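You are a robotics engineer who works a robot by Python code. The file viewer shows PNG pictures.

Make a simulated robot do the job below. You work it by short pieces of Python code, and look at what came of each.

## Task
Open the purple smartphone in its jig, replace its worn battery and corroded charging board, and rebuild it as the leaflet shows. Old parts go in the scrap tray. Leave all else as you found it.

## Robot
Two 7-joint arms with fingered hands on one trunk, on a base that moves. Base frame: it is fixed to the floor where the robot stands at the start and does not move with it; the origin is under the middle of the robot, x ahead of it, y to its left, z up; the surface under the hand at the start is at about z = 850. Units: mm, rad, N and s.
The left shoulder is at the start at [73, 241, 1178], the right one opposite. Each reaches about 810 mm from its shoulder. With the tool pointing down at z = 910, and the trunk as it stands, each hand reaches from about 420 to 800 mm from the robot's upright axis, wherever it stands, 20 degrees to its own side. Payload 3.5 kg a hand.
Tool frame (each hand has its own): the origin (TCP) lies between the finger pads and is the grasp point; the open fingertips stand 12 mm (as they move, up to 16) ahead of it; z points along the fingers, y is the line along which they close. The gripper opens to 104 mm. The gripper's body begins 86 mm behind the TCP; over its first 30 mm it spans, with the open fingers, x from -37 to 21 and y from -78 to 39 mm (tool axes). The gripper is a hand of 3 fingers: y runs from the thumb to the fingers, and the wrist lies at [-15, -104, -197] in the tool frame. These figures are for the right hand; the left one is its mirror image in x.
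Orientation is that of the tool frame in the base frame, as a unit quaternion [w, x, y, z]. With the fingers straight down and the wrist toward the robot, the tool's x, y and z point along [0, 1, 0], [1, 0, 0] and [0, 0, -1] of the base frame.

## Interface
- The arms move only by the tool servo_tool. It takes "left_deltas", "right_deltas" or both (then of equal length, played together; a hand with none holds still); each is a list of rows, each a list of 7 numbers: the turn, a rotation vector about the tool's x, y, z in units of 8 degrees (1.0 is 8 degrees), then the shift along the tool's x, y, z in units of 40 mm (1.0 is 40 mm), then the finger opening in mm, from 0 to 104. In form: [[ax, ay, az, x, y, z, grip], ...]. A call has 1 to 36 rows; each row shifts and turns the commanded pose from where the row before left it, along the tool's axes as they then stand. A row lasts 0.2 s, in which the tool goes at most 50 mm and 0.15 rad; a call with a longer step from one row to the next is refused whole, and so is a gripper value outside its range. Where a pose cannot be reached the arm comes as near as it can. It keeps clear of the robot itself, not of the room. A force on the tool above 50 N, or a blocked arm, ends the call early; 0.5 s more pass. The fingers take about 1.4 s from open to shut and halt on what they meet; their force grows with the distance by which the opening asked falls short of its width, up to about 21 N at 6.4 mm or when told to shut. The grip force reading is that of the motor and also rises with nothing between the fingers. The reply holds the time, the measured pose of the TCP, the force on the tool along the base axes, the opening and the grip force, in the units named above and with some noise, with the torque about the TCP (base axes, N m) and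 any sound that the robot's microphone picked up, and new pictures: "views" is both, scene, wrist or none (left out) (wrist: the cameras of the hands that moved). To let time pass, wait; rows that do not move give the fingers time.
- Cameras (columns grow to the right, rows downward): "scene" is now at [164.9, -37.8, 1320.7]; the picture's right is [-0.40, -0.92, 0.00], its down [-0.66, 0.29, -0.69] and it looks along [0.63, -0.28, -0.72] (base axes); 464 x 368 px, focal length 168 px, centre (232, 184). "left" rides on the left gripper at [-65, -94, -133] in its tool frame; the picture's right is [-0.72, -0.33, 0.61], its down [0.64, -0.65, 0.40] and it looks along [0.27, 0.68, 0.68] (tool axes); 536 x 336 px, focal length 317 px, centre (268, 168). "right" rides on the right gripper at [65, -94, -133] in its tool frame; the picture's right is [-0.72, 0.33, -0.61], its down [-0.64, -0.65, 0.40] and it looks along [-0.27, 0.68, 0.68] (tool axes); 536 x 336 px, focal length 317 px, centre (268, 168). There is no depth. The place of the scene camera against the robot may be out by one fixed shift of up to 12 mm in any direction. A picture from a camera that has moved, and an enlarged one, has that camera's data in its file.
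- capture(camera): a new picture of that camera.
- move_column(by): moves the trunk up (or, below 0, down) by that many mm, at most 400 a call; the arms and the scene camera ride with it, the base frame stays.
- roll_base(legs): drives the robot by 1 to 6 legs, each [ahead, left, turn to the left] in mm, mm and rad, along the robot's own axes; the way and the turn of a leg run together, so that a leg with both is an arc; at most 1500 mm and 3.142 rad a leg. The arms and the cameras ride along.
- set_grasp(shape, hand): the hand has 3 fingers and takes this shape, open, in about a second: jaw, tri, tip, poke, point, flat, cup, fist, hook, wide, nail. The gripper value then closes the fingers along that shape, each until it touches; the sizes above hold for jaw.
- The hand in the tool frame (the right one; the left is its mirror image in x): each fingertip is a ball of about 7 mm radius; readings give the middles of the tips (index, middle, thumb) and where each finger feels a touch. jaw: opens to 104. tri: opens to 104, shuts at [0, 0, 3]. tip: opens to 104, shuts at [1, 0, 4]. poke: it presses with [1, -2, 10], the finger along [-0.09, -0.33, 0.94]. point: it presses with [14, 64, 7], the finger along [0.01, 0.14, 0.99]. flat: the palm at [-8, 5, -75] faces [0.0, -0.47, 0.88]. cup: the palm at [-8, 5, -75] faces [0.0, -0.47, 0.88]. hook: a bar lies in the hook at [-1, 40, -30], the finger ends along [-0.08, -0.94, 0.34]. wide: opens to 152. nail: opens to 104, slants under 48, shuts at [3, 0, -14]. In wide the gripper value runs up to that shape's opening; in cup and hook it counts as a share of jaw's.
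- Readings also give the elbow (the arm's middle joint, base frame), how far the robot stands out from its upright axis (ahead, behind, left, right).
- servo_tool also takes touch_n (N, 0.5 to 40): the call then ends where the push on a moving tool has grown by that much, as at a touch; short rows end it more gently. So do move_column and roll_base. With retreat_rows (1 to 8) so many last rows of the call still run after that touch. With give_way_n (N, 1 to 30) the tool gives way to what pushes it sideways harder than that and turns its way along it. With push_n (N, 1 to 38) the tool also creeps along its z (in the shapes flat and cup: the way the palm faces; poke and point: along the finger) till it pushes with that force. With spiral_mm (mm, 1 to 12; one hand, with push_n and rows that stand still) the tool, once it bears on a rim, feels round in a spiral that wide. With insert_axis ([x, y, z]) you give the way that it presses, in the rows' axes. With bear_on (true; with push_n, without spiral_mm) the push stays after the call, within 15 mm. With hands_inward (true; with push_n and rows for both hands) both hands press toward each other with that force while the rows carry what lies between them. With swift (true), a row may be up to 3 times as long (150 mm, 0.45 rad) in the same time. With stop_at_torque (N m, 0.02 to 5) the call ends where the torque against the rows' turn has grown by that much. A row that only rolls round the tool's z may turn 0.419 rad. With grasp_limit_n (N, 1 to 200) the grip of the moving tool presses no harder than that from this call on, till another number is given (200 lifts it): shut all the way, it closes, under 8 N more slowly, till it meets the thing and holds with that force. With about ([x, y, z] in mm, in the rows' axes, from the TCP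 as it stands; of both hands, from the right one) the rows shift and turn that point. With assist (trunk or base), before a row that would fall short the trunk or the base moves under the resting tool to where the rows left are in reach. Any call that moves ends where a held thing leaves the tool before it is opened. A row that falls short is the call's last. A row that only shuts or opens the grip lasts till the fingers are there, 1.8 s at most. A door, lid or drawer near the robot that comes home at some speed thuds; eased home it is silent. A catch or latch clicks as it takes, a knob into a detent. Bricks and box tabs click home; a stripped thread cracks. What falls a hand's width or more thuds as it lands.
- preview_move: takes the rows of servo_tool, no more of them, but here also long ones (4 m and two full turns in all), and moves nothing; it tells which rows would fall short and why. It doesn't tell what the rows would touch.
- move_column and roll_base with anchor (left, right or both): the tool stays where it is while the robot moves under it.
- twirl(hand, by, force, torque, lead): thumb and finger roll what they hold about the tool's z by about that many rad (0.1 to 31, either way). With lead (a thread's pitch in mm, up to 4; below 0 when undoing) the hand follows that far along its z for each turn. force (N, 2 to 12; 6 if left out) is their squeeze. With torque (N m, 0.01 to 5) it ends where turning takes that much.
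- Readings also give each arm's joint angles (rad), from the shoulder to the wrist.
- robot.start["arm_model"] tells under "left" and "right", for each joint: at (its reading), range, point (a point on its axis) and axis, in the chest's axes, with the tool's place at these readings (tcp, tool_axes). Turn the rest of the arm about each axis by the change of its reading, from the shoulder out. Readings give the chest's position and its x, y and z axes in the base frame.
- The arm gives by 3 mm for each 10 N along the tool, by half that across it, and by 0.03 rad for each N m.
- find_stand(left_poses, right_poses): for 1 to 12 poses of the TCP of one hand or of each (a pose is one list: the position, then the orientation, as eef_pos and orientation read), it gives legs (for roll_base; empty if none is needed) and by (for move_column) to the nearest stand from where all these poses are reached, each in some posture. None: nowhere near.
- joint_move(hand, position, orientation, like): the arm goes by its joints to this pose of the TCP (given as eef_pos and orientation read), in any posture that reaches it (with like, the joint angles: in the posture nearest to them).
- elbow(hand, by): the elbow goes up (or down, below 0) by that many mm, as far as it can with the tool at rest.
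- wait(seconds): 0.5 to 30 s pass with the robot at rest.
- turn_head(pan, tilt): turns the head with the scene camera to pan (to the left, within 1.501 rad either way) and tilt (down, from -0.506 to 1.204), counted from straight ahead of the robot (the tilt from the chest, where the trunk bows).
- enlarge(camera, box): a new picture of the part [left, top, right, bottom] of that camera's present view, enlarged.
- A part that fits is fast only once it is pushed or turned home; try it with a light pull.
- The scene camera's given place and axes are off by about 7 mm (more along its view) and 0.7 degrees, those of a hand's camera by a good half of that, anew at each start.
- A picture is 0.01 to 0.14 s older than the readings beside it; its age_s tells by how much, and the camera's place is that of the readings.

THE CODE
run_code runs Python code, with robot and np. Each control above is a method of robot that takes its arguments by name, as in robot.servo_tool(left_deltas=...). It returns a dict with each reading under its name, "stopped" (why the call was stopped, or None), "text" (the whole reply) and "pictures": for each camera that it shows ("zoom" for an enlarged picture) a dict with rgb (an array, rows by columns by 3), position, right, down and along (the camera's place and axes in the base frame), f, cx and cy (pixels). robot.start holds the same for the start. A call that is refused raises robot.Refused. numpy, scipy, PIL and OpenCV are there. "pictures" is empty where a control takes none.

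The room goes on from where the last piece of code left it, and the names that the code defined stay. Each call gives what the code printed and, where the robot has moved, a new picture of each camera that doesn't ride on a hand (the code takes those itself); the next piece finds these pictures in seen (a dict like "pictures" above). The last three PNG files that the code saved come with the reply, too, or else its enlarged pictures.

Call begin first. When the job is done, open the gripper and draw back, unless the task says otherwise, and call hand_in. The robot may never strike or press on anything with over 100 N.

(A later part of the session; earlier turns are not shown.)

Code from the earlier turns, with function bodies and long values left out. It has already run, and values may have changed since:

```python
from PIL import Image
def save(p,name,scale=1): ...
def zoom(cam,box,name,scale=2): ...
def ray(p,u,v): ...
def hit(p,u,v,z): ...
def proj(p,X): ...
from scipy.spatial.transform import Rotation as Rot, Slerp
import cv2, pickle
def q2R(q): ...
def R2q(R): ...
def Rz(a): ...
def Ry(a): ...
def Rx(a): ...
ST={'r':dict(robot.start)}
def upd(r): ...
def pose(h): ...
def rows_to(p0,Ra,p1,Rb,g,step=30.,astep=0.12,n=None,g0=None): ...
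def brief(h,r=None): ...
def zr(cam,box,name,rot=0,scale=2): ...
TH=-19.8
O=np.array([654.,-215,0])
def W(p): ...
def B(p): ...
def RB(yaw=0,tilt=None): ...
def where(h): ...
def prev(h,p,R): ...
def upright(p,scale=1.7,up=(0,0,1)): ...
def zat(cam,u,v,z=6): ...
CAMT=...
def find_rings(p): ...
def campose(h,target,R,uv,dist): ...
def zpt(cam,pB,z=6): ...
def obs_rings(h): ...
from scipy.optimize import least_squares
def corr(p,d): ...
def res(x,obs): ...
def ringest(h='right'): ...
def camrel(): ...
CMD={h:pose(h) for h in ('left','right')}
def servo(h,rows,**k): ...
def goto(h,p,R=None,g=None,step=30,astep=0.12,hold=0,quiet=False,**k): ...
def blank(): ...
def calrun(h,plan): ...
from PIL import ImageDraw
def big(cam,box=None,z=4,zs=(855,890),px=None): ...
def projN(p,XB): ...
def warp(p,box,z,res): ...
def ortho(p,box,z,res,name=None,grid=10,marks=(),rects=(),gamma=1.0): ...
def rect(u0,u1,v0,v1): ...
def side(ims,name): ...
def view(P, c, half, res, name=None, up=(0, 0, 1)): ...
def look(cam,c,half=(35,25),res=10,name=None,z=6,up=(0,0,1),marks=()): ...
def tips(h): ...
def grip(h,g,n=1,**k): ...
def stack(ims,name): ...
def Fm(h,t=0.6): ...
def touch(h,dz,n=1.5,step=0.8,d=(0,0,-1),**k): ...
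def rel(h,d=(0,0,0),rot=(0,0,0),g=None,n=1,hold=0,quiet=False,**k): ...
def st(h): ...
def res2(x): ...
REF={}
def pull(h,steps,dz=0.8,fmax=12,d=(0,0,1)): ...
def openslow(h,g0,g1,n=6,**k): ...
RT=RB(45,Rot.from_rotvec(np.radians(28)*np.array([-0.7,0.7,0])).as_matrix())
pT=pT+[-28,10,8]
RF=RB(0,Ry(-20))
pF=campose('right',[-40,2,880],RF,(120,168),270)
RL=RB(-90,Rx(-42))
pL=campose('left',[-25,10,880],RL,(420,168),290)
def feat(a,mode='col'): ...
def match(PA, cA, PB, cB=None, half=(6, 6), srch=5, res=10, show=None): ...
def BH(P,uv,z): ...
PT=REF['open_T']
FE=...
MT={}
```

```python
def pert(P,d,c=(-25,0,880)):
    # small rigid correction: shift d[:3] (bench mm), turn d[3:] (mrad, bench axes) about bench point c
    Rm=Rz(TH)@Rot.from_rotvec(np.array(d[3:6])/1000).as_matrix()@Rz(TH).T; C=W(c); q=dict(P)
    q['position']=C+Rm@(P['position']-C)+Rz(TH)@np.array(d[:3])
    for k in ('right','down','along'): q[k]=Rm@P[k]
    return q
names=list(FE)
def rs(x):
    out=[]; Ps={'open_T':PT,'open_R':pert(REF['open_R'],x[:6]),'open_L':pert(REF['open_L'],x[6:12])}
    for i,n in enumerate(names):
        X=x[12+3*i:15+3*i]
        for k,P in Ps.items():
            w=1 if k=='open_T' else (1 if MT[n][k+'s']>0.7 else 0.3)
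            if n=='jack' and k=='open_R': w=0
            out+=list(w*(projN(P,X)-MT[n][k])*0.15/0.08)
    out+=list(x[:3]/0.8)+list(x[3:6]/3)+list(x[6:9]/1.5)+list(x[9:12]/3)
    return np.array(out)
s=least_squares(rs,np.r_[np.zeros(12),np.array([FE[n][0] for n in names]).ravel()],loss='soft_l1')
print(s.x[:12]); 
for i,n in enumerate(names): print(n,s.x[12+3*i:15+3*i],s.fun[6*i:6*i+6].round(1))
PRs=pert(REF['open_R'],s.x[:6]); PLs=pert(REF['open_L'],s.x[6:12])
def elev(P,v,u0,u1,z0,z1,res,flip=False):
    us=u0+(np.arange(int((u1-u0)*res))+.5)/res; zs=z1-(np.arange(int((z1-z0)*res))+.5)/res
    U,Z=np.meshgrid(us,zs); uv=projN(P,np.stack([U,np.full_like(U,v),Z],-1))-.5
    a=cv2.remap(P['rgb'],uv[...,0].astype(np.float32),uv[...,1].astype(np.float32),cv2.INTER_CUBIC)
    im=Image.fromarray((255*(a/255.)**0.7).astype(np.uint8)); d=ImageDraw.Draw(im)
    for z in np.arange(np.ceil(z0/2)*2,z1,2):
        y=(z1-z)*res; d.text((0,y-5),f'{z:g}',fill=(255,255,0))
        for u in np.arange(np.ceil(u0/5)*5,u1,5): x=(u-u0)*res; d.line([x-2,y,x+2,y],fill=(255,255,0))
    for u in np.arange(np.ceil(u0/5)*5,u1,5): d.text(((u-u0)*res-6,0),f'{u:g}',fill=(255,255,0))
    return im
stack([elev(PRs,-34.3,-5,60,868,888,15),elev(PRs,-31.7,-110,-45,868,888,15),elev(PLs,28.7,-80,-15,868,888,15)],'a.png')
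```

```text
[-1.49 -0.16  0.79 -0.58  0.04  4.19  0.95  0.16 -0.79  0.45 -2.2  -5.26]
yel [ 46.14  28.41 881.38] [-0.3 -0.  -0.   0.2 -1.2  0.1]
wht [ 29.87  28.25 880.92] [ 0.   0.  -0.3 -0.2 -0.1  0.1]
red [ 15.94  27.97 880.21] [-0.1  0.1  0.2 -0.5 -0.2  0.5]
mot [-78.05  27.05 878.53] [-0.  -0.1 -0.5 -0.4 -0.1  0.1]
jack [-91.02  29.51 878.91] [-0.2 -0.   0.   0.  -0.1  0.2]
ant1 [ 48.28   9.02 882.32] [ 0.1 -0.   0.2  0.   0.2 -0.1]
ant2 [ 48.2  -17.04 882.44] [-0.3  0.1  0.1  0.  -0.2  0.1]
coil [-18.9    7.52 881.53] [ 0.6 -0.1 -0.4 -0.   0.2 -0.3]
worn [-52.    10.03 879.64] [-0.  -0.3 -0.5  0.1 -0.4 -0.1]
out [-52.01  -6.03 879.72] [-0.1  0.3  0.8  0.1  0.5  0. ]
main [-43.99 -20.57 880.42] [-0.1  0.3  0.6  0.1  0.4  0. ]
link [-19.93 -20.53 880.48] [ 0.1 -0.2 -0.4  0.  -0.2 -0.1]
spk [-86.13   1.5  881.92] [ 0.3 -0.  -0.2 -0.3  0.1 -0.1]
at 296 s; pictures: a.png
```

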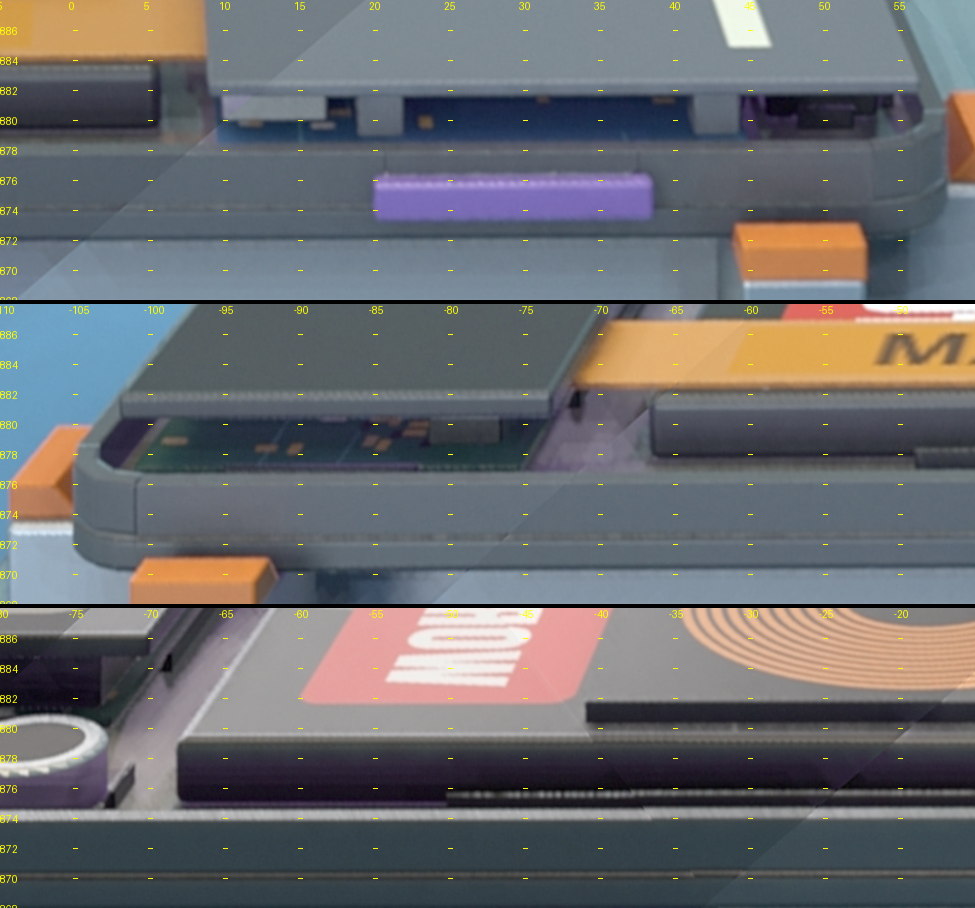

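```python
RLs=RB(-90,Rx(-55))
p=campose('left',[-25,-20,950],RLs,(430,168),300); print(p)
goto('left',p,RLs)
goto('right',[-25,-20,940],RB(0),hold=3)
def toolview(P,h,y0,y1,z0,z1,res,x=2.0):
    p,R=pose(h); ys=y1-(np.arange(int((y1-y0)*res))+.5)/res; zs=z0+(np.arange(int((z1-z0)*res))+.5)/res
    Y,Z=np.meshgrid(ys,zs); X=p+np.stack([np.full_like(Y,x),Y,Z],-1)@R.T
    uv=projN(P,(X-O)@Rz(TH))-.5
    a=cv2.remap(P['rgb'],uv[...,0].astype(np.float32),uv[...,1].astype(np.float32),cv2.INTER_CUBIC)
    im=Image.fromarray((255*(a/255.)**0.8).astype(np.uint8)); d=ImageDraw.Draw(im)
    for z in np.arange(np.ceil(z0/5)*5,z1,5):
        yy=(z-z0)*res; d.text((0,yy-5),f'{z:g}',fill=(255,255,0))
        for y in np.arange(np.ceil(y0/5)*5,y1,5): xx=(y1-y)*res; d.line([xx-2,yy,xx+2,yy],fill=(255,255,0))
    for y in np.arange(np.ceil(y0/10)*10,y1,10): d.text(((y1-y)*res-6,0),f'{y:g}',fill=(255,255,0))
    for t in ST['r'][h+'_fingertips']:
        xx=(y1-t[1])*res; yy=(t[2]-z0)*res; d.line([xx-5,yy,xx+5,yy],fill=(255,0,0)); d.line([xx,yy-5,xx,yy+5],fill=(255,0,0))
    return im
ims=[]
for g in (40,48,52,56,62):
    grip('right',g,4); print(g,ST['r']['right_finger_gap'],ST['r']['right_fingertips'])
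    P=big('left',[-85,35,-22,-18],z=6,zs=(930,975)); ims.append(toolview(P,'right',-60,60,-26,4,8))
stack(ims,'a.png')
```

```text
[ 66.23 113.28 990.88]
l t=296.4 p=[ 65.2 114.  990.1] ypr=[-90.1 -55.2  -0.3] F=[ 1.   0.2 -0.2] gap=19.5 gf=0.1
r t=299.0 p=[-26.2 -20.8 939.9] ypr=[0.3 0.1 0.1] F=[ 0.3  0.4 -0. ] gap=19.6 gf=0.1
40 38.3 [[0.8, 26.3, -13.3], [-9.4, -3.9, -46.6], [1.1, -26.7, -15.2]]
48 47.7 [[1.0, 30.5, -14.2], [-9.4, -3.9, -46.6], [0.8, -31.4, -14.6]]
52 51.8 [[0.7, 32.9, -11.2], [-9.4, -3.9, -46.6], [0.2, -33.9, -11.9]]
56 55.7 [[0.2, 35.8, -8.7], [-9.4, -3.9, -46.6], [0.1, -36.4, -8.7]]
62 61.9 [[0.4, 38.4, -4.1], [-9.4, -3.9, -46.6], [0.5, -38.4, -3.7]]
at 305 s; pictures: scene, a.png
```

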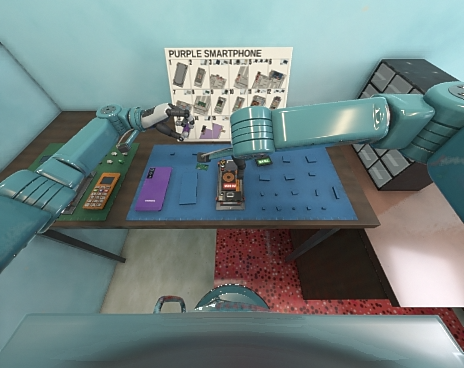

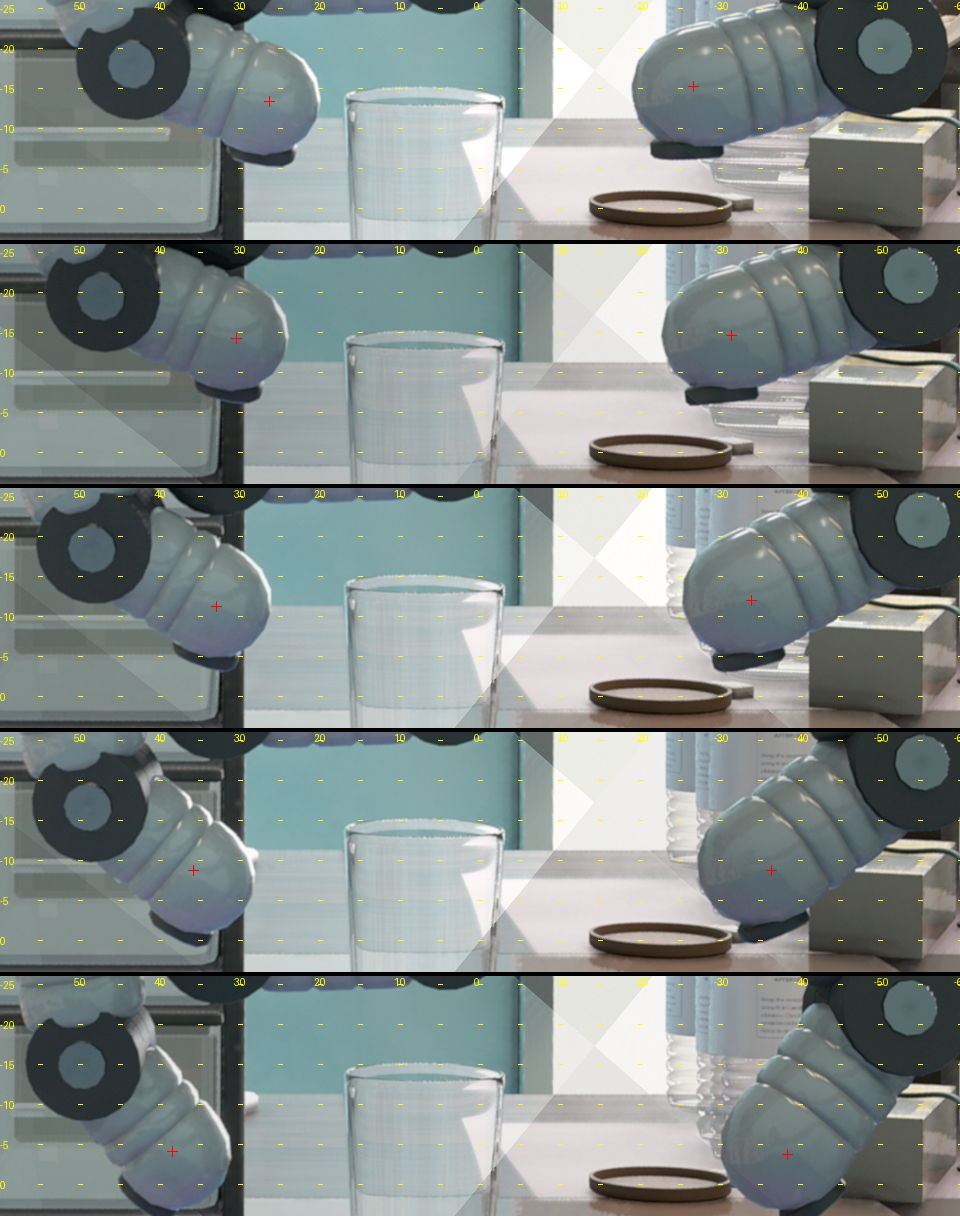

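```python
grip('right',33,3); print(ST['r']['right_finger_gap'],ST['r']['right_fingertips'])
def fine(h,p,R,tol=0.6,n=6,ztol=None,quiet=False):
    p=np.array(p,float); goto(h,p,R,hold=3,step=8,quiet=True)
    for i in range(n):
        e=p-where(h)[0]
        if np.abs(e[:2]).max()<=tol and abs(e[2])<=(ztol or tol*1.5): break
        rel(h,e*0.6,hold=3,quiet=True)
    if not quiet: st(h)
def lpose(c,tilt=-42,dist=280,px=(420,168),yaw=-90):
    R=RB(yaw,Rot.from_rotvec(np.radians(tilt)*np.array([-np.sin(np.radians(yaw)),np.cos(np.radians(yaw)),0])).as_matrix())
    return campose('left',c,R,px,dist),R
pL,RL=lpose([-85,0,880],tilt=-45); print(pL)
goto('left',pL+[0,30,20],RL); goto('left',pL,RL)
prev('right',[-88.6,-10,874],RB(0))
goto('right',[-88.6,-10,900],RB(0))
fine('right',[-88.6,-10,880],RB(0))
PLc=big('left',[-125,-45,-40,45],z=6,zs=(872,900)); PRc=big('right',[-125,-45,-40,45],z=4,zs=(872,885))
stack([view(PLc,[-88,-8,885],(40,18),11),ortho(PRc,[-120,-55,-44,48],881.9,8)],'a.png')
```

```text
33.4 [[2.0, 23.5, -13.4], [-9.4, -3.9, -46.6], [1.4, -25.0, -15.1]]
[ -0.96 106.94 933.1 ]
l t=308.0 p=[ -1.3 136.5 952. ] ypr=[-89.7 -45.   -0.1] F=[-0.5  0.3 -0.1] gap=19.5 gf=0.0
l t=308.9 p=[ -0.1 105.9 933.3] ypr=[-89.9 -45.3  -0.3] F=[-0.2  0.2 -0.2] gap=19.5 gf=0.1
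every row is in reach
right fingertips at the last pose, as now bent (base frame): [[592.0, -201.0, 887.0], [561.0, -201.0, 920.0], [545.0, -184.0, 888.0]]
r t=309.9 p=[-88.5 -10.6 898.8] ypr=[-0.2  0.   0.2] F=[ 0.  -0.1 -0.6] gap=33.4 gf=0.1
r t=316.5 p=[-87.9 -10.3 880.2] ypr=[-0.2  0.1  0.1] F=[-0.2  0.4  0.2] gap=33.4 gf=0.1
at 317 s; pictures: scene, a.png
```

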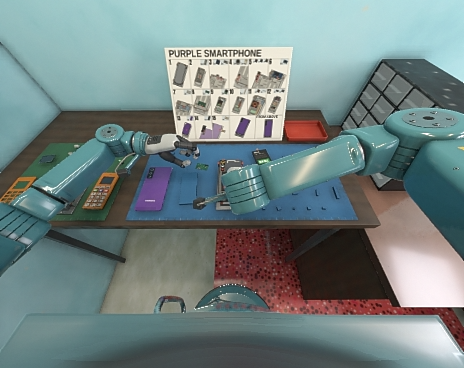

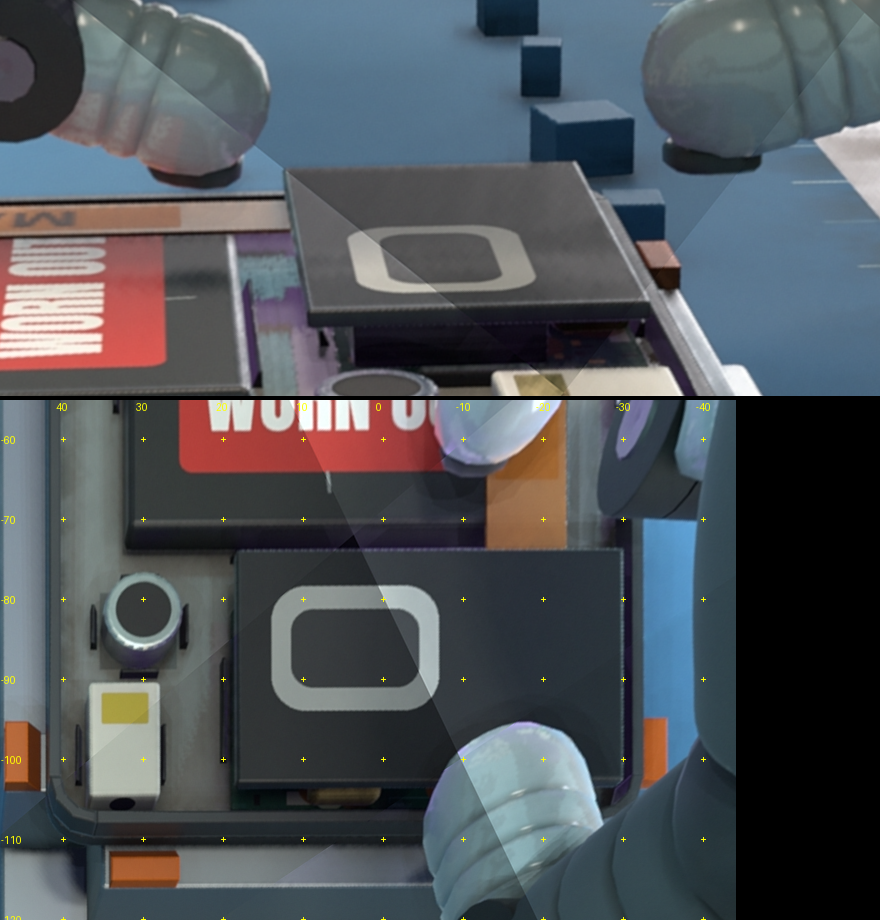

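```python
REF['spk']=dict(L=PLc,R=PRc,Lpose=(pL.copy(),RL.copy()),hand=where('right'))
Rg=RB(0,Ry(-1))
fine('right',[-88.3,-8.2,877],Rg,tol=0.8)
r=touch('right',6,n=1.5,step=0.5); print(Fm('right'),where('right')[0],ST['r'].get('right_touch'))
def sideL(c,half=(36,14),res=12,z=6):
    P=big('left',[c[0]-half[0],c[0]+half[0],c[1]-20,c[1]+30],z=z,zs=(c[2]-half[1]*.7,c[2]+half[1]*.7)); im=view(P,c,half,res); im.info['P']=P; return im
sideL([-88,-8,884]).save('a.png')
```

```text
r t=318.3 p=[-88.6  -8.8 876.1] ypr=[-0.2 -0.9  0.1] F=[-0.1 -0.2  0. ] gap=33.4 gf=0.1
r t=321.2 p=[-88.2  -9.4 872.3] ypr=[-0.2 -1.1  0.1] F=[ 1.2 -0.   2.8] gap=32.8 gf=0.0 right_touch: [[5.0, 20.8, -6.4], -, -] TOUCHED
[0.09 0.54 1.4 ] [-88.44  -9.41 872.1 ] [[4.9, 19.2, -7.1], None, None]
at 322 s; pictures: scene, a.png
```

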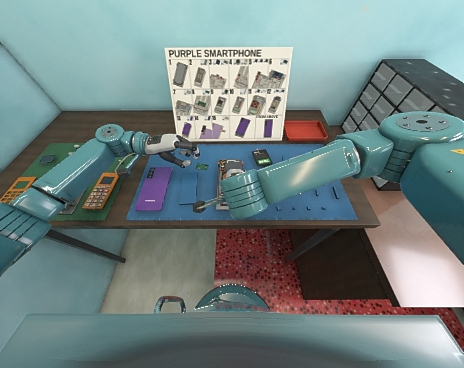

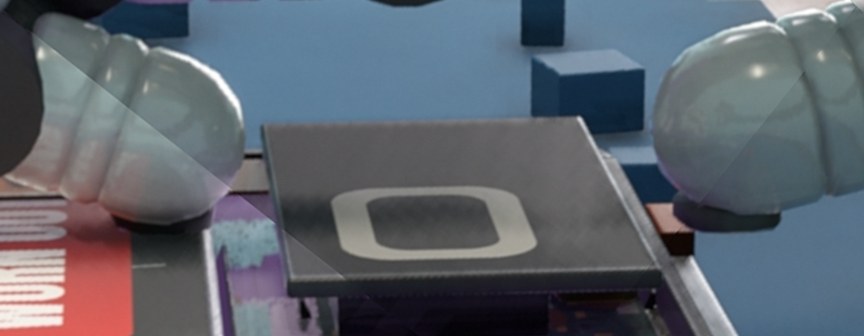

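```python
def closeslow(h,g0,g1,n=6,lim=8):
    rows=[[0,0,0,0,0,0,float(g)] for g in np.linspace(g0,g1,n)]+[[0,0,0,0,0,0,float(g1)]]*3
    r=servo(h,rows,grasp_limit_n=lim); st(h); print('   tips',r[h+'_fingertips']); return r
rel('right',(0,0,0.6),hold=2)
closeslow('right',29,12,6,lim=10)
sideL([-88,-8,884]).save('a.png')
```

```text
r t=322.5 p=[-88.6  -9.4 872.2] ypr=[-0.2 -0.9  0.1] F=[-0.4  0.1  1. ] gap=33.5 gf=0.1 right_touch: [[5.1, 20.4, -5.5], -, -]
r t=324.9 p=[-88.7  -8.1 873.1] ypr=[-0.4 -1.1  0.1] F=[ 0.3 -0.2  2.1] gap=24.3 gf=5.2 right_touch: [[1.5, 14.1, -8.1], -, [-2.5, -15.2, -7.3]]
   tips [[1.8, 19.1, -13.9], [-8.3, -3.7, -54.0], [1.2, -20.8, -15.9]]
at 325 s; pictures: scene, a.png
```

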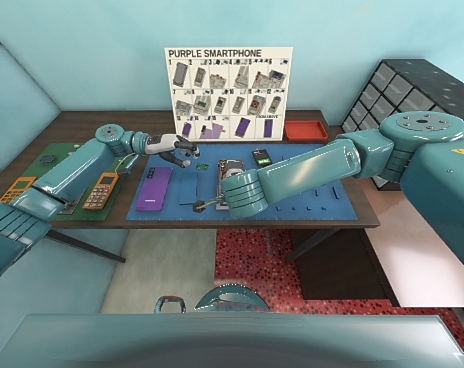

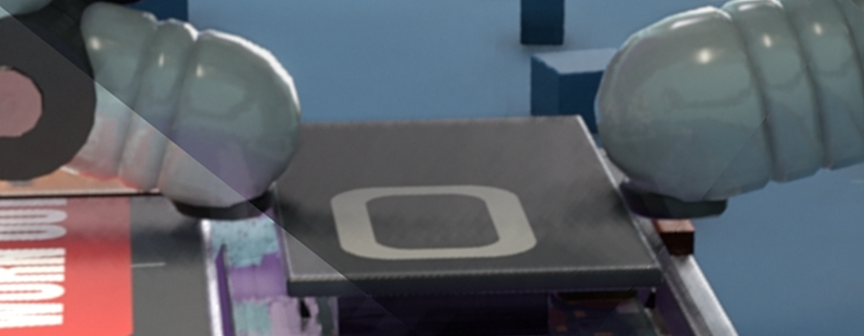

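```python
grip('right',0,4,grasp_limit_n=10); st('right'); print(ST['r']['right_fingertips'])
pull('right',10,dz=0.6,fmax=10)
sideL([-88,-8,884]).save('a.png')
```

```text
r t=325.9 p=[-88.7  -8.1 873.1] ypr=[-0.4 -1.1  0.1] F=[ 0.4 -0.3  2.7] gap=24.3 gf=5.8 right_touch: [[1.4, 13.9, -7.7], -, [-3.0, -15.2, -6.6]]
[[1.8, 19.1, -13.9], [-8.3, -3.7, -54.0], [1.2, -20.8, -15.9]]
r t=326.6 p=[-88.7  -8.1 873.1] ypr=[-0.3 -1.   0.2] F=[ 0.2 -0.2  2.8] gap=24.2 gf=5.9 right_touch: [[2.0, 14.2, -7.7], -, [-2.5, -15.2, -7.1]]
r t=327.4 p=[-88.6  -8.2 873.3] ypr=[-0.3 -1.   0.2] F=[ 0.  -0.1  0.8] gap=23.7 gf=7.0 right_touch: [[3.3, 14.2, -6.7], -, [-2.0, -15.0, -6.5]]
r t=328.2 p=[-90.6  -9.7 874. ] ypr=[-0.3 -1.   0.2] F=[ 0.9 -0.6  0.2] gap=11.9 gf=10.2 heard: pop stopped in row 2 (right hand): the held thing left the tool; the commanded pose is now the measured one
Traceback (most recent call last):
  File "code44", line 3, in <module>
    pull('right',10,dz=0.6,fmax=10)
    ~~~~^^^^^^^^^^^^^^^^^^^^^^^^^^^
  File "code29", line 6, in pull
    F=-(Rz(TH).T@np.array(r[h+'_mean force']))@np.array(d)
                          ~^^^^^^^^^^^^^^^^^
KeyError: 'right_mean force'
at 328 s; pictures: scene
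```

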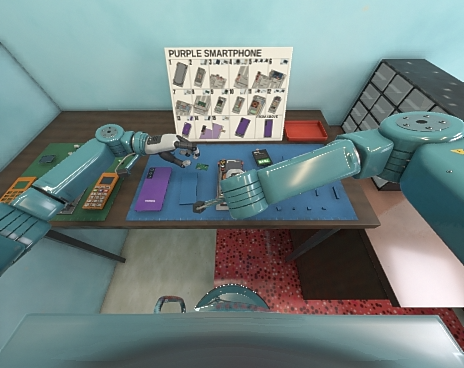

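```python
upd(robot.wait(seconds=0.6)); st('right'); print(ST['r']['right_fingertips'])
a=sideL([-88,-8,884],half=(45,20),res=10)
P=robot.capture(camera='right')['pictures']['right']; save(P,'b.png',1.6); a.save('a.png')
```

```text
r t=329.1 p=[-88.8  -8.9 875.2] ypr=[-0.3 -1.   0.2] F=[0.  0.1 3. ] gap=0.0 gf=10.2
[[3.6, 4.6, -14.1], [-9.8, -3.6, -48.1], [2.8, -7.4, -15.0]]
at 329 s; pictures: scene, b.png, a.png
```

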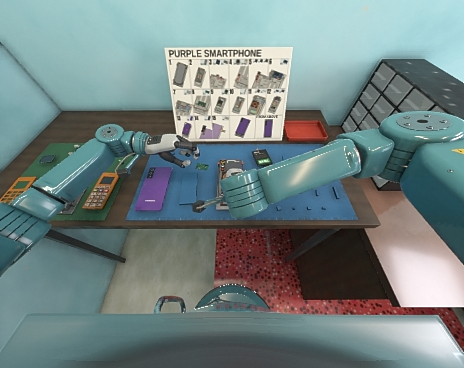

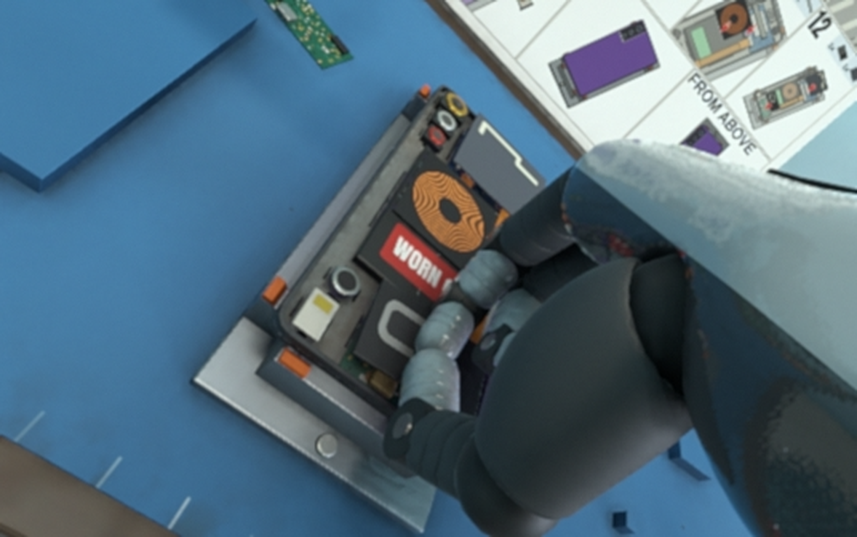

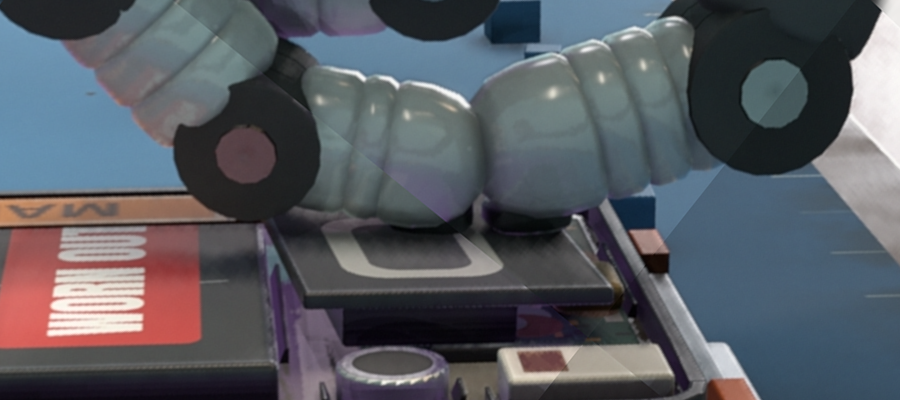

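```python
def pull(h,steps,dz=0.8,fmax=12,d=(0,0,1)):
    pk=0
    for i in range(steps):
        r=rel(h,np.array(d)*dz,hold=2,quiet=True); st(h)
        if r['stopped'] or 'pop' in r['text']: break
        F=-(Rz(TH).T@np.array(r[h+'_mean force']))@np.array(d)
        if F>fmax: break
        if pk>2 and F<pk*0.5: break
        pk=max(pk,F)
    return r
CMD['right']=pose('right')
rel('right',(0,0,12),n=4); rel('right',(0,0,30),n=2,g=30)
a=sideL([-88,-8,880],half=(36,14),res=12)
def topview(c=(-25,2),box=None,z=6):
    p,R=REF['T_pose']; p=p+[c[0]+25,c[1]-2,0]
    goto('right',p,R,hold=4,quiet=True)
    return big('right',box or [-125,72,-45,48],z=z,zs=(872,884))
goto('left',pL+[0,60,20],RL)
P=topview((-50,2),[-120,-50,-45,48])
stack([a,ortho(P,[-115,-55,-44,48],881,9)],'a.png')
```

```text
r t=330.4 p=[-88.5  -8.4 884.9] ypr=[-0.2 -0.9  0.1] F=[-0.1 -0.   0.7] gap=0.0 gf=10.1
r t=331.3 p=[-88.8  -8.9 915.4] ypr=[-0.2 -0.9  0.1] F=[-0.3 -0.1  0.1] gap=28.1 gf=0.0
l t=332.5 p=[ -0.3 167.2 954.3] ypr=[-89.9 -45.3  -0.2] F=[-0.4  0.1  0.2] gap=19.5 gf=0.2
at 335 s; pictures: scene, a.png
```

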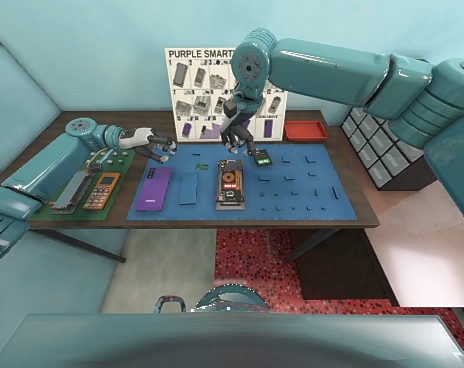

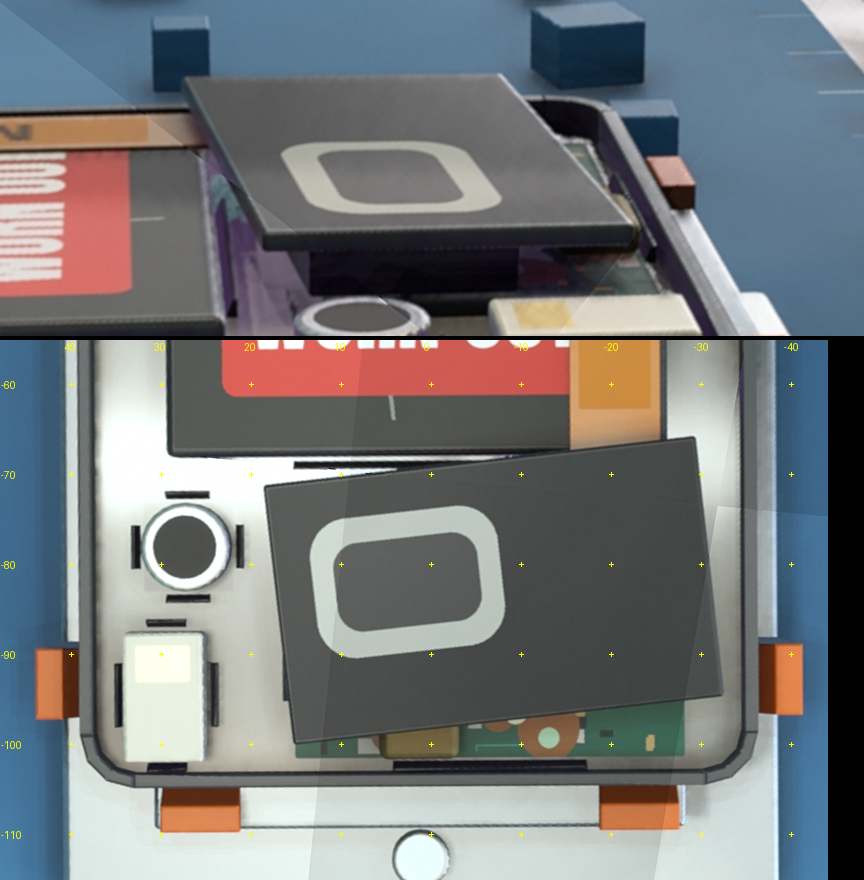

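```python
goto('right',[-3.5,-117,930],RB(-4),g=26)
pL2,RL2=lpose([-3,-115,862],tilt=-38,dist=310); print(pL2)
goto('left',pL2+[0,60,20],RL2); goto('left',pL2,RL2)
grip('right',8,3)
fine('right',[-4,-117,862],RB(-4,Ry(-1)),tol=1)
r=touch('right',14,n=1.5,step=0.6); print(Fm('right'),where('right')[0],ST['r'].get('right_touch'),ST['r']['right_fingertips'])
zc=where('right')[0][2]
rel('right',(0,0,5),n=2); grip('right',26,3)
fine('right',[-4,-117,zc-1.5],RB(-4,Ry(-1)),tol=1,ztol=0.4)
closeslow('right',22,0,6,lim=10)
sideL([-3,-115,864],half=(30,12),res=12).save('a.png')
```

```text
r t=337.3 p=[  -2.8 -118.1  929.8] ypr=[-4.1  0.1  0.2] F=[-0.3  0.1  0.3] gap=26.4 gf=0.0
[ 83.08  12.06 939.8 ]
l t=339.1 p=[ 84.7  72.6 960.3] ypr=[-89.9 -38.2   0. ] F=[-0.1  0.1  0.2] gap=19.5 gf=0.1
l t=340.2 p=[ 82.2  11.9 940.9] ypr=[-89.9 -38.2   0. ] F=[-0.1  0.1 -0.4] gap=19.5 gf=0.1
r t=344.5 p=[  -3.7 -117.5  861.7] ypr=[-4.  -0.9  0.1] F=[ 0.1 -0.1  0.1] gap=8.8 gf=0.0
r t=348.6 p=[  -4.1 -118.3  852.8] ypr=[-4.  -0.9  0.1] F=[0.7 0.4 1.3] gap=8.8 gf=0.0 right_touch: [[5.7, 10.8, -7.1], -, -] TOUCHED
[ 0.39 -0.22  1.43] [  -4.97 -116.68  853.7 ] [[7.4, 7.4, -5.3], None, None] [[2.5, 10.4, -12.6], [-8.2, -4.1, -46.7], [1.8, -12.7, -15.2]]
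r t=349.9 p=[  -4.2 -116.3  858.1] ypr=[-4. -1.  0.] F=[ 0.5 -0.   0.6] gap=9.6 gf=0.1
r t=353.8 p=[  -3.3 -116.2  852.1] ypr=[-4. -1.  0.] F=[-0.1  0.   0.1] gap=26.7 gf=0.0
r t=356.6 p=[  -3.4 -116.8  852.5] ypr=[-4.1 -0.9  0.1] F=[-0.3 -0.6  0.8] gap=17.0 gf=10.0 right_touch: [[-0.2, 11.1, -7.3], -, [-1.2, -10.5, -8.1]]
   tips [[3.4, 16.0, -13.0], [-8.8, -3.2, -57.7], [3.3, -16.4, -14.8]]
at 357 s; pictures: scene, a.png
```

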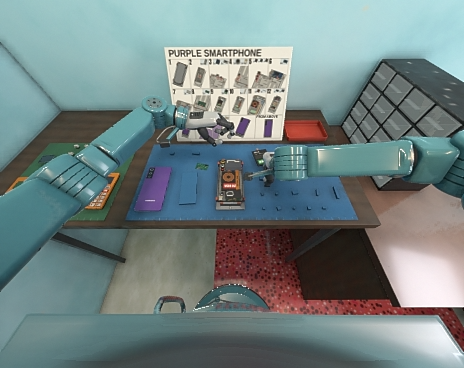

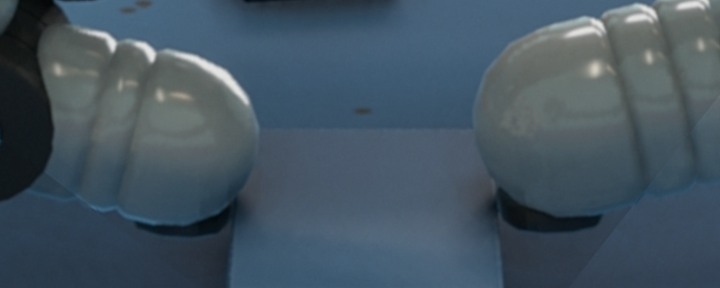

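```python
def pull(h,steps,dz=0.8,fmax=12,d=(0,0,1),stopdrop=True):
    pk=0
    for i in range(steps):
        r=rel(h,np.array(d)*dz,hold=2,quiet=True); st(h); t=r[h+'_fingertips']; print('      ',t[0],t[2])
        if r['stopped'] or 'pop' in r['text']: break
        F=-(Rz(TH).T@np.array(r[h+'_mean force']))@np.array(d)
        if F>fmax: break
        if stopdrop and pk>2 and F<pk*0.5: break
        pk=max(pk,F)
    return r
r=pull('right',12,dz=0.5,fmax=8)
sideL([-3,-115,864],half=(30,12),res=12).save('a.png')
```

```text
r t=357.3 p=[  -3.5 -116.7  852.6] ypr=[-4.1 -0.9  0.1] F=[-0.3 -2.9  0.3] gap=17.0 gf=9.9 right_touch: [[-1.1, 10.8, -8.6], -, [-1.1, -10.9, -7.6]]
       [3.4, 16.0, -13.0] [3.3, -16.4, -14.8]
r t=358.0 p=[  -3.6 -117.7  852.7] ypr=[-4.1 -0.8  0. ] F=[-0.  -2.7  0.4] gap=16.9 gf=9.3 right_touch: [[-0.8, 11.2, -8.7], -, [-1.0, -11.6, -7.9]]
       [3.4, 16.0, -13.0] [3.3, -16.4, -14.8]
r t=358.7 p=[  -3.6 -117.7  852.7] ypr=[-4.1 -0.8  0. ] F=[ 0.1 -2.7  0.2] gap=16.9 gf=9.6 right_touch: [[-1.1, 10.2, -7.4], -, [-0.7, -11.6, -7.8]]
       [3.4, 16.0, -13.0] [3.3, -16.4, -14.8]
r t=359.4 p=[  -3.6 -117.7  852.7] ypr=[-4.1 -0.8  0. ] F=[ 0.7 -2.7 -0.3] gap=16.9 gf=10.5 right_touch: [[-1.2, 10.9, -8.1], -, [-1.0, -11.7, -8.2]]
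       [3.4, 16.0, -13.0] [3.3, -16.4, -14.8]
r t=360.1 p=[  -3.4 -117.4  853. ] ypr=[-4.  -0.9  0.1] F=[ 0.4 -2.5 -2.2] gap=16.4 gf=10.2 right_touch: [[-1.0, 11.2, -6.3], -, [-1.6, -10.6, -7.3]]
       [3.4, 16.0, -13.0] [3.3, -16.4, -14.8]
r t=360.8 p=[  -3.5 -117.3  853.1] ypr=[-4.  -0.9  0.1] F=[ 0.  -2.4 -2.5] gap=16.4 gf=10.4 right_touch: [[-1.5, 11.3, -7.0], -, [-0.9, -10.9, -7.5]]
       [3.4, 16.0, -13.0] [3.3, -16.4, -14.8]
r t=361.5 p=[  -3.3 -117.4  853.2] ypr=[-4.  -0.9  0.1] F=[ 0.2 -1.1 -3.3] gap=16.1 gf=9.7 right_touch: [[-1.1, 11.3, -6.8], -, [-1.1, -11.4, -7.2]]
       [3.4, 16.0, -13.0] [3.3, -16.4, -14.8]
r t=362.3 p=[  -3.5 -116.7  856. ] ypr=[-4.  -0.9  0.1] F=[ 0.2 -1.  -0.8] gap=4.0 gf=10.3 stopped in row 2 (right hand): the held thing left the tool; the commanded pose is now the measured one
       [4.4, 6.3, -15.7] [3.4, -7.0, -17.9]
at 362 s; pictures: scene, a.png
```

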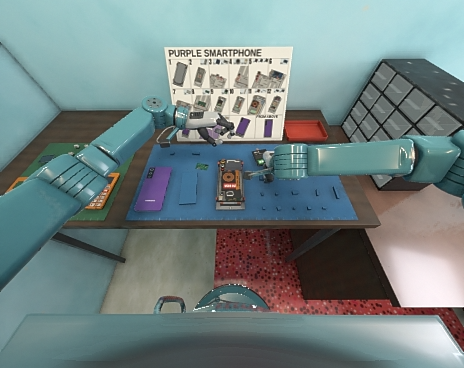

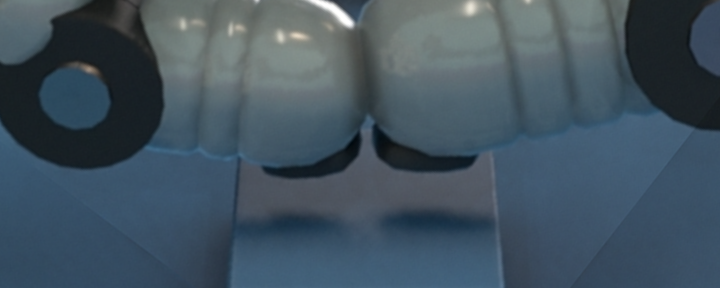

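```python
CMD['right']=pose('right')
rel('right',(0,0,12),n=3); goto('right',[-20,-117,915],RB(0),g=33)
goto('left',pL2+[0,60,20],RL2); goto('left',pL+[0,30,20],RL); goto('left',pL,RL)
Rg=RB(6.6,Ry(-1))
goto('right',[-83.4,-2.3,900],Rg,g=33)
fine('right',[-83.4,-2.3,878],Rg,tol=0.8)
r=touch('right',8,n=1.5,step=0.5); print(Fm('right'),where('right')[0],ST['r'].get('right_touch'))
PRc=big('right',[-115,-55,-40,45],z=4,zs=(872,885))
stack([sideL([-84,-4,884]),ortho(PRc,[-115,-55,-44,48],881.9,7)],'a.png')
```

```text
r t=363.4 p=[  -2.4 -117.8  866.4] ypr=[-4.  -0.9  0.1] F=[-0.5 -0.9 -0.2] gap=0.3 gf=9.6
r t=364.4 p=[ -19.8 -116.   915.1] ypr=[0.1 0.  0. ] F=[ 1.   0.4 -0.1] gap=32.4 gf=0.0
l t=365.4 p=[ 81.6  70.3 960.5] ypr=[-89.9 -38.2   0. ] F=[-0.5 -1.2 -0.4] gap=19.5 gf=0.0
l t=366.7 p=[ -0.1 137.  952.9] ypr=[-89.8 -44.7   0.1] F=[ 0.3  0.7 -0.1] gap=19.5 gf=0.1
l t=367.6 p=[ -1.3 107.  933.9] ypr=[-89.9 -45.1  -0.1] F=[ 0.3 -0.3  0.9] gap=19.5 gf=0.1
r t=369.2 p=[-84.   -4.  898.7] ypr=[ 6.4 -1.1 -0.1] F=[-0.7  0.2 -0.4] gap=32.3 gf=0.1
r t=370.5 p=[-83.   -2.  877.2] ypr=[ 6.4 -1.1  0. ] F=[ 0.1  0.3 -0.2] gap=32.3 gf=0.1
r t=373.8 p=[-82.6  -1.6 873.3] ypr=[ 6.6 -1.1 -0. ] F=[-0.8 -0.4  1.2] gap=32.5 gf=0.0 right_touch: [[4.9, 20.3, -6.3], -, -] TOUCHED
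[-0.8  -0.41  0.99] [-82.52  -1.65 873.3 ] [[4.6, 19.2, -6.0], None, None]
at 374 s; pictures: scene, a.png
```

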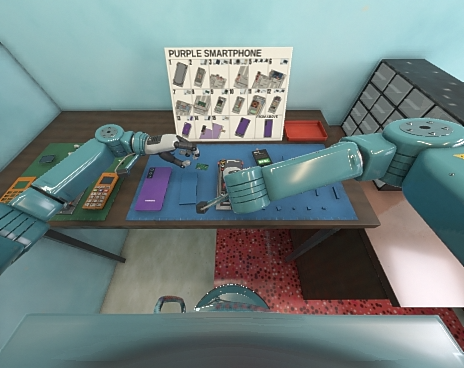

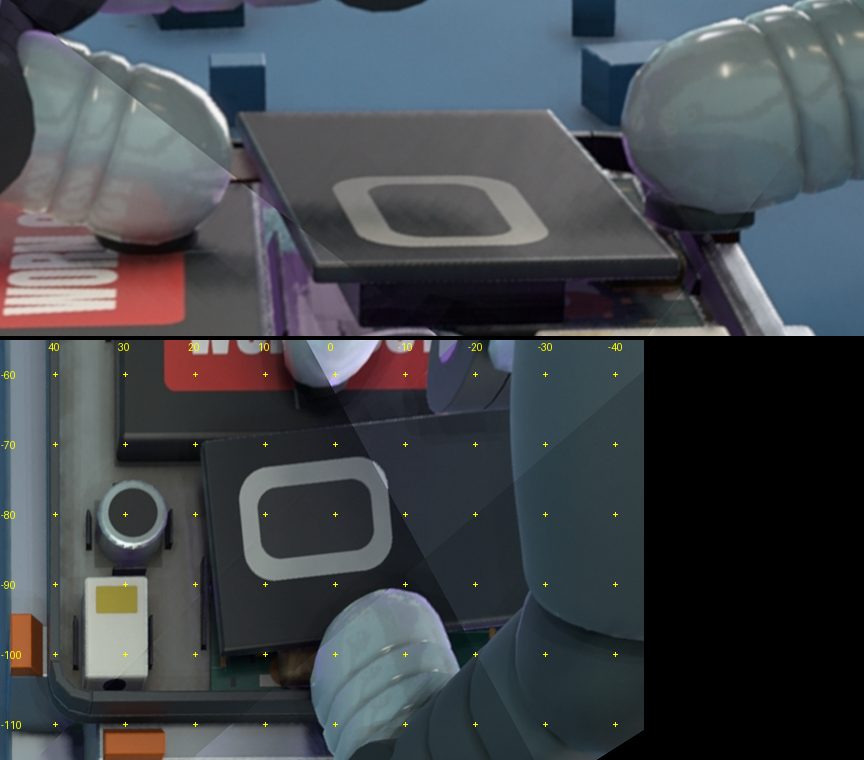

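```python
rel('right',(0,0,1.5),hold=1,quiet=True)
fine('right',[-84.6,-2.3,875],Rg,tol=0.6)
r=touch('right',5,n=1.5,step=0.4)
a=sideL([-84,-4,884])
closeslow('right',29,18,6,lim=5)
stack([a,sideL([-84,-4,884])],'a.png')
```

```text
r t=378.7 p=[-84.2  -2.4 875.4] ypr=[ 6.5 -1.  -0. ] F=[-0.1 -0.1 -0.2] gap=33.6 gf=0.0
r t=381.3 p=[-85.4  -2.3 873. ] ypr=[ 6.5 -1.1  0. ] F=[-0.2 -0.6  1.8] gap=32.2 gf=0.1 right_touch: [[5.2, 20.0, -6.3], -, -] TOUCHED
r t=383.4 p=[-85.6  -2.3 872.5] ypr=[ 6.6 -1.  -0. ] F=[ 0.1 -0.2  0.6] gap=25.3 gf=5.2 right_touch: [[-1.2, 14.9, -8.3], -, [-0.7, -13.9, -7.8]]
   tips [[1.6, 19.5, -13.9], [-7.8, -2.1, -56.0], [1.7, -20.5, -14.5]]
at 383 s; pictures: scene, a.png
```

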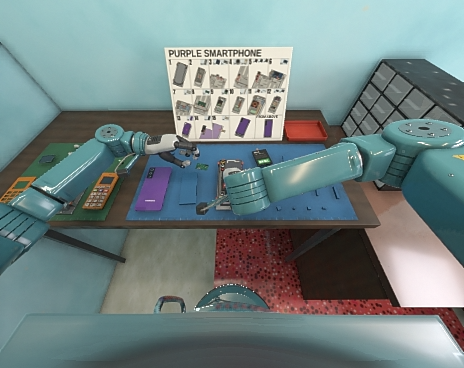

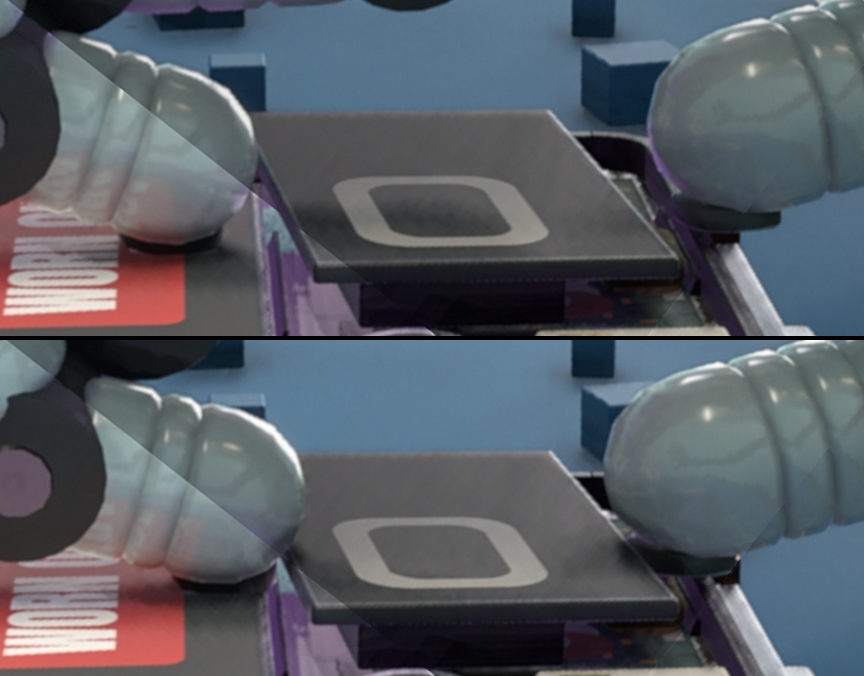

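```python
rel('right',(0,0,4),n=2,hold=2); a=sideL([-84,-4,886])
if not ST['r']['stopped']:
    rel('right',(0,0,8),n=2,hold=2)
stack([a,sideL([-84,-4,890])],'a.png')
```

```text
r t=384.3 p=[-83.6  -1.1 875.7] ypr=[ 6.6 -1.  -0. ] F=[-0.2 -0.2  0.2] gap=25.4 gf=5.3 right_touch: [[-1.6, 14.5, -9.3], -, [-1.6, -13.3, -7.8]]
r t=385.2 p=[-85.3  -2.8 884.5] ypr=[ 6.5 -1.3 -0. ] F=[-0.  -0.3 -0.1] gap=25.4 gf=5.9 right_touch: [[-0.7, 14.4, -9.1], -, [-1.6, -13.4, -7.8]]
at 385 s; pictures: scene, a.png
```

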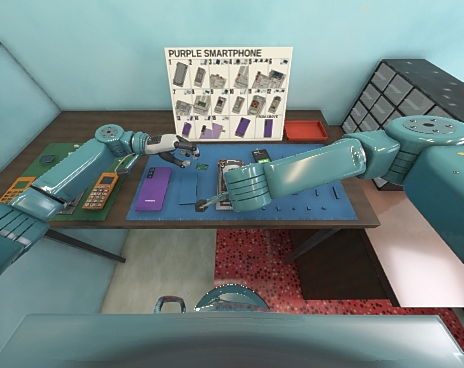

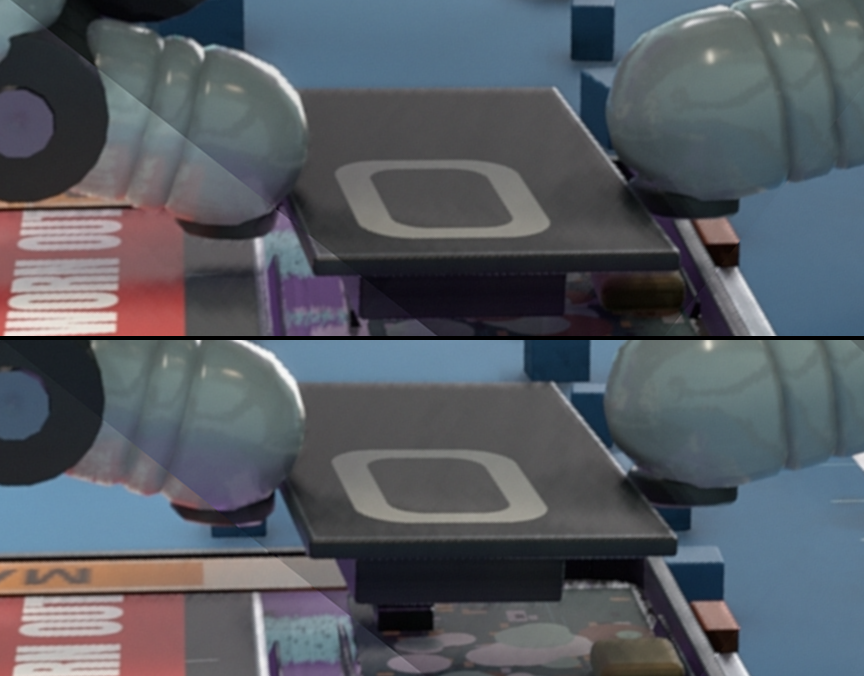

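```python
goto('right',[-70,-20,940],Rg,step=10); goto('right',[-70,-20,1000],Rg,step=12,hold=2)
look('left',[-70,-20,1006],(36,14),12,'a.png')
```

```text
r t=386.9 p=[-69.6 -19.8 939.1] ypr=[ 6.9 -0.9 -0.5] F=[-0.4 -0.7  0.3] gap=24.9 gf=5.3 right_touch: [[-1.8, 14.7, -7.6], -, [-2.8, -13.9, -7.9]]
r t=388.5 p=[-68.6 -19.6 999.9] ypr=[ 6.9 -1.  -0.5] F=[-0.4 -0.5 -0.2] gap=24.8 gf=4.6 right_touch: [[-1.5, 15.4, -7.6], -, [-2.0, -13.5, -8.4]]
at 389 s; pictures: scene, a.png
```

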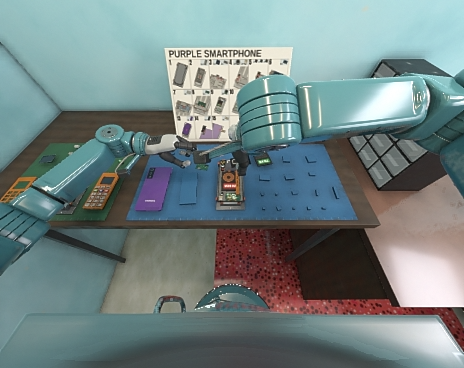

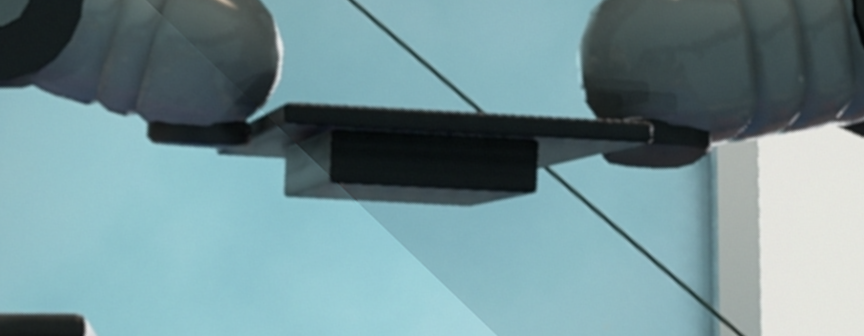

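```python
goto('right',[-6,-117,940],RB(0,Ry(-1)),step=14)
goto('right',[-6,-117,875],RB(0,Ry(-1)),step=12)
fine('right',[-6,-117,861],RB(0,Ry(-1)),tol=1.2)
r=touch('right',10,n=1.2,step=0.4)
a=sideL([-5,-115,866],half=(36,14),res=8)
openslow('right',22,34,6)
goto('right',[-6,-117,885],RB(0),step=6)
PRc=big('right',[-40,30,-160,-80],z=4,zs=(855,868))
side([a,ortho(PRc,[-35,25,-155,-80],865,6)],'a.png')
```

```text
r t=391.0 p=[  -4.3 -115.5  938.3] ypr=[ 0.2 -0.8 -0. ] F=[ 0.5 -0.   0.1] gap=24.7 gf=5.5 right_touch: [[-1.8, 15.0, -8.0], -, [-0.8, -14.2, -7.6]]
r t=392.7 p=[  -6.  -116.   874.2] ypr=[ 0.2 -0.8 -0. ] F=[0.  0.  0.7] gap=24.7 gf=5.6 right_touch: [[-2.1, 14.9, -8.3], -, [-1.0, -13.9, -8.0]]
r t=393.7 p=[  -6.  -118.   860.8] ypr=[ 0.3 -0.8 -0.1] F=[ 0.2 -0.2 -0.2] gap=24.7 gf=5.2 right_touch: [[-1.9, 14.5, -8.3], -, [-1.5, -14.4, -8.1]]
r t=396.6 p=[  -5.4 -116.6  857.4] ypr=[ 0.3 -0.7 -0. ] F=[-0.6 -0.   0.5] gap=24.7 gf=4.7 right_touch: [[-1.1, 14.8, -8.4], -, [-1.1, -14.0, -8.3]] TOUCHED
r t=398.3 p=[  -5.4 -116.6  857.4] ypr=[ 0.3 -0.7 -0. ] F=[-0.2  0.1  0. ] gap=33.8 gf=0.1
r t=399.7 p=[  -6.1 -117.2  884.4] ypr=[-0.2 -0.2  0.1] F=[-0.4 -0.3 -0.2] gap=33.8 gf=0.0
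at 400 s; pictures: scene, a.png
```

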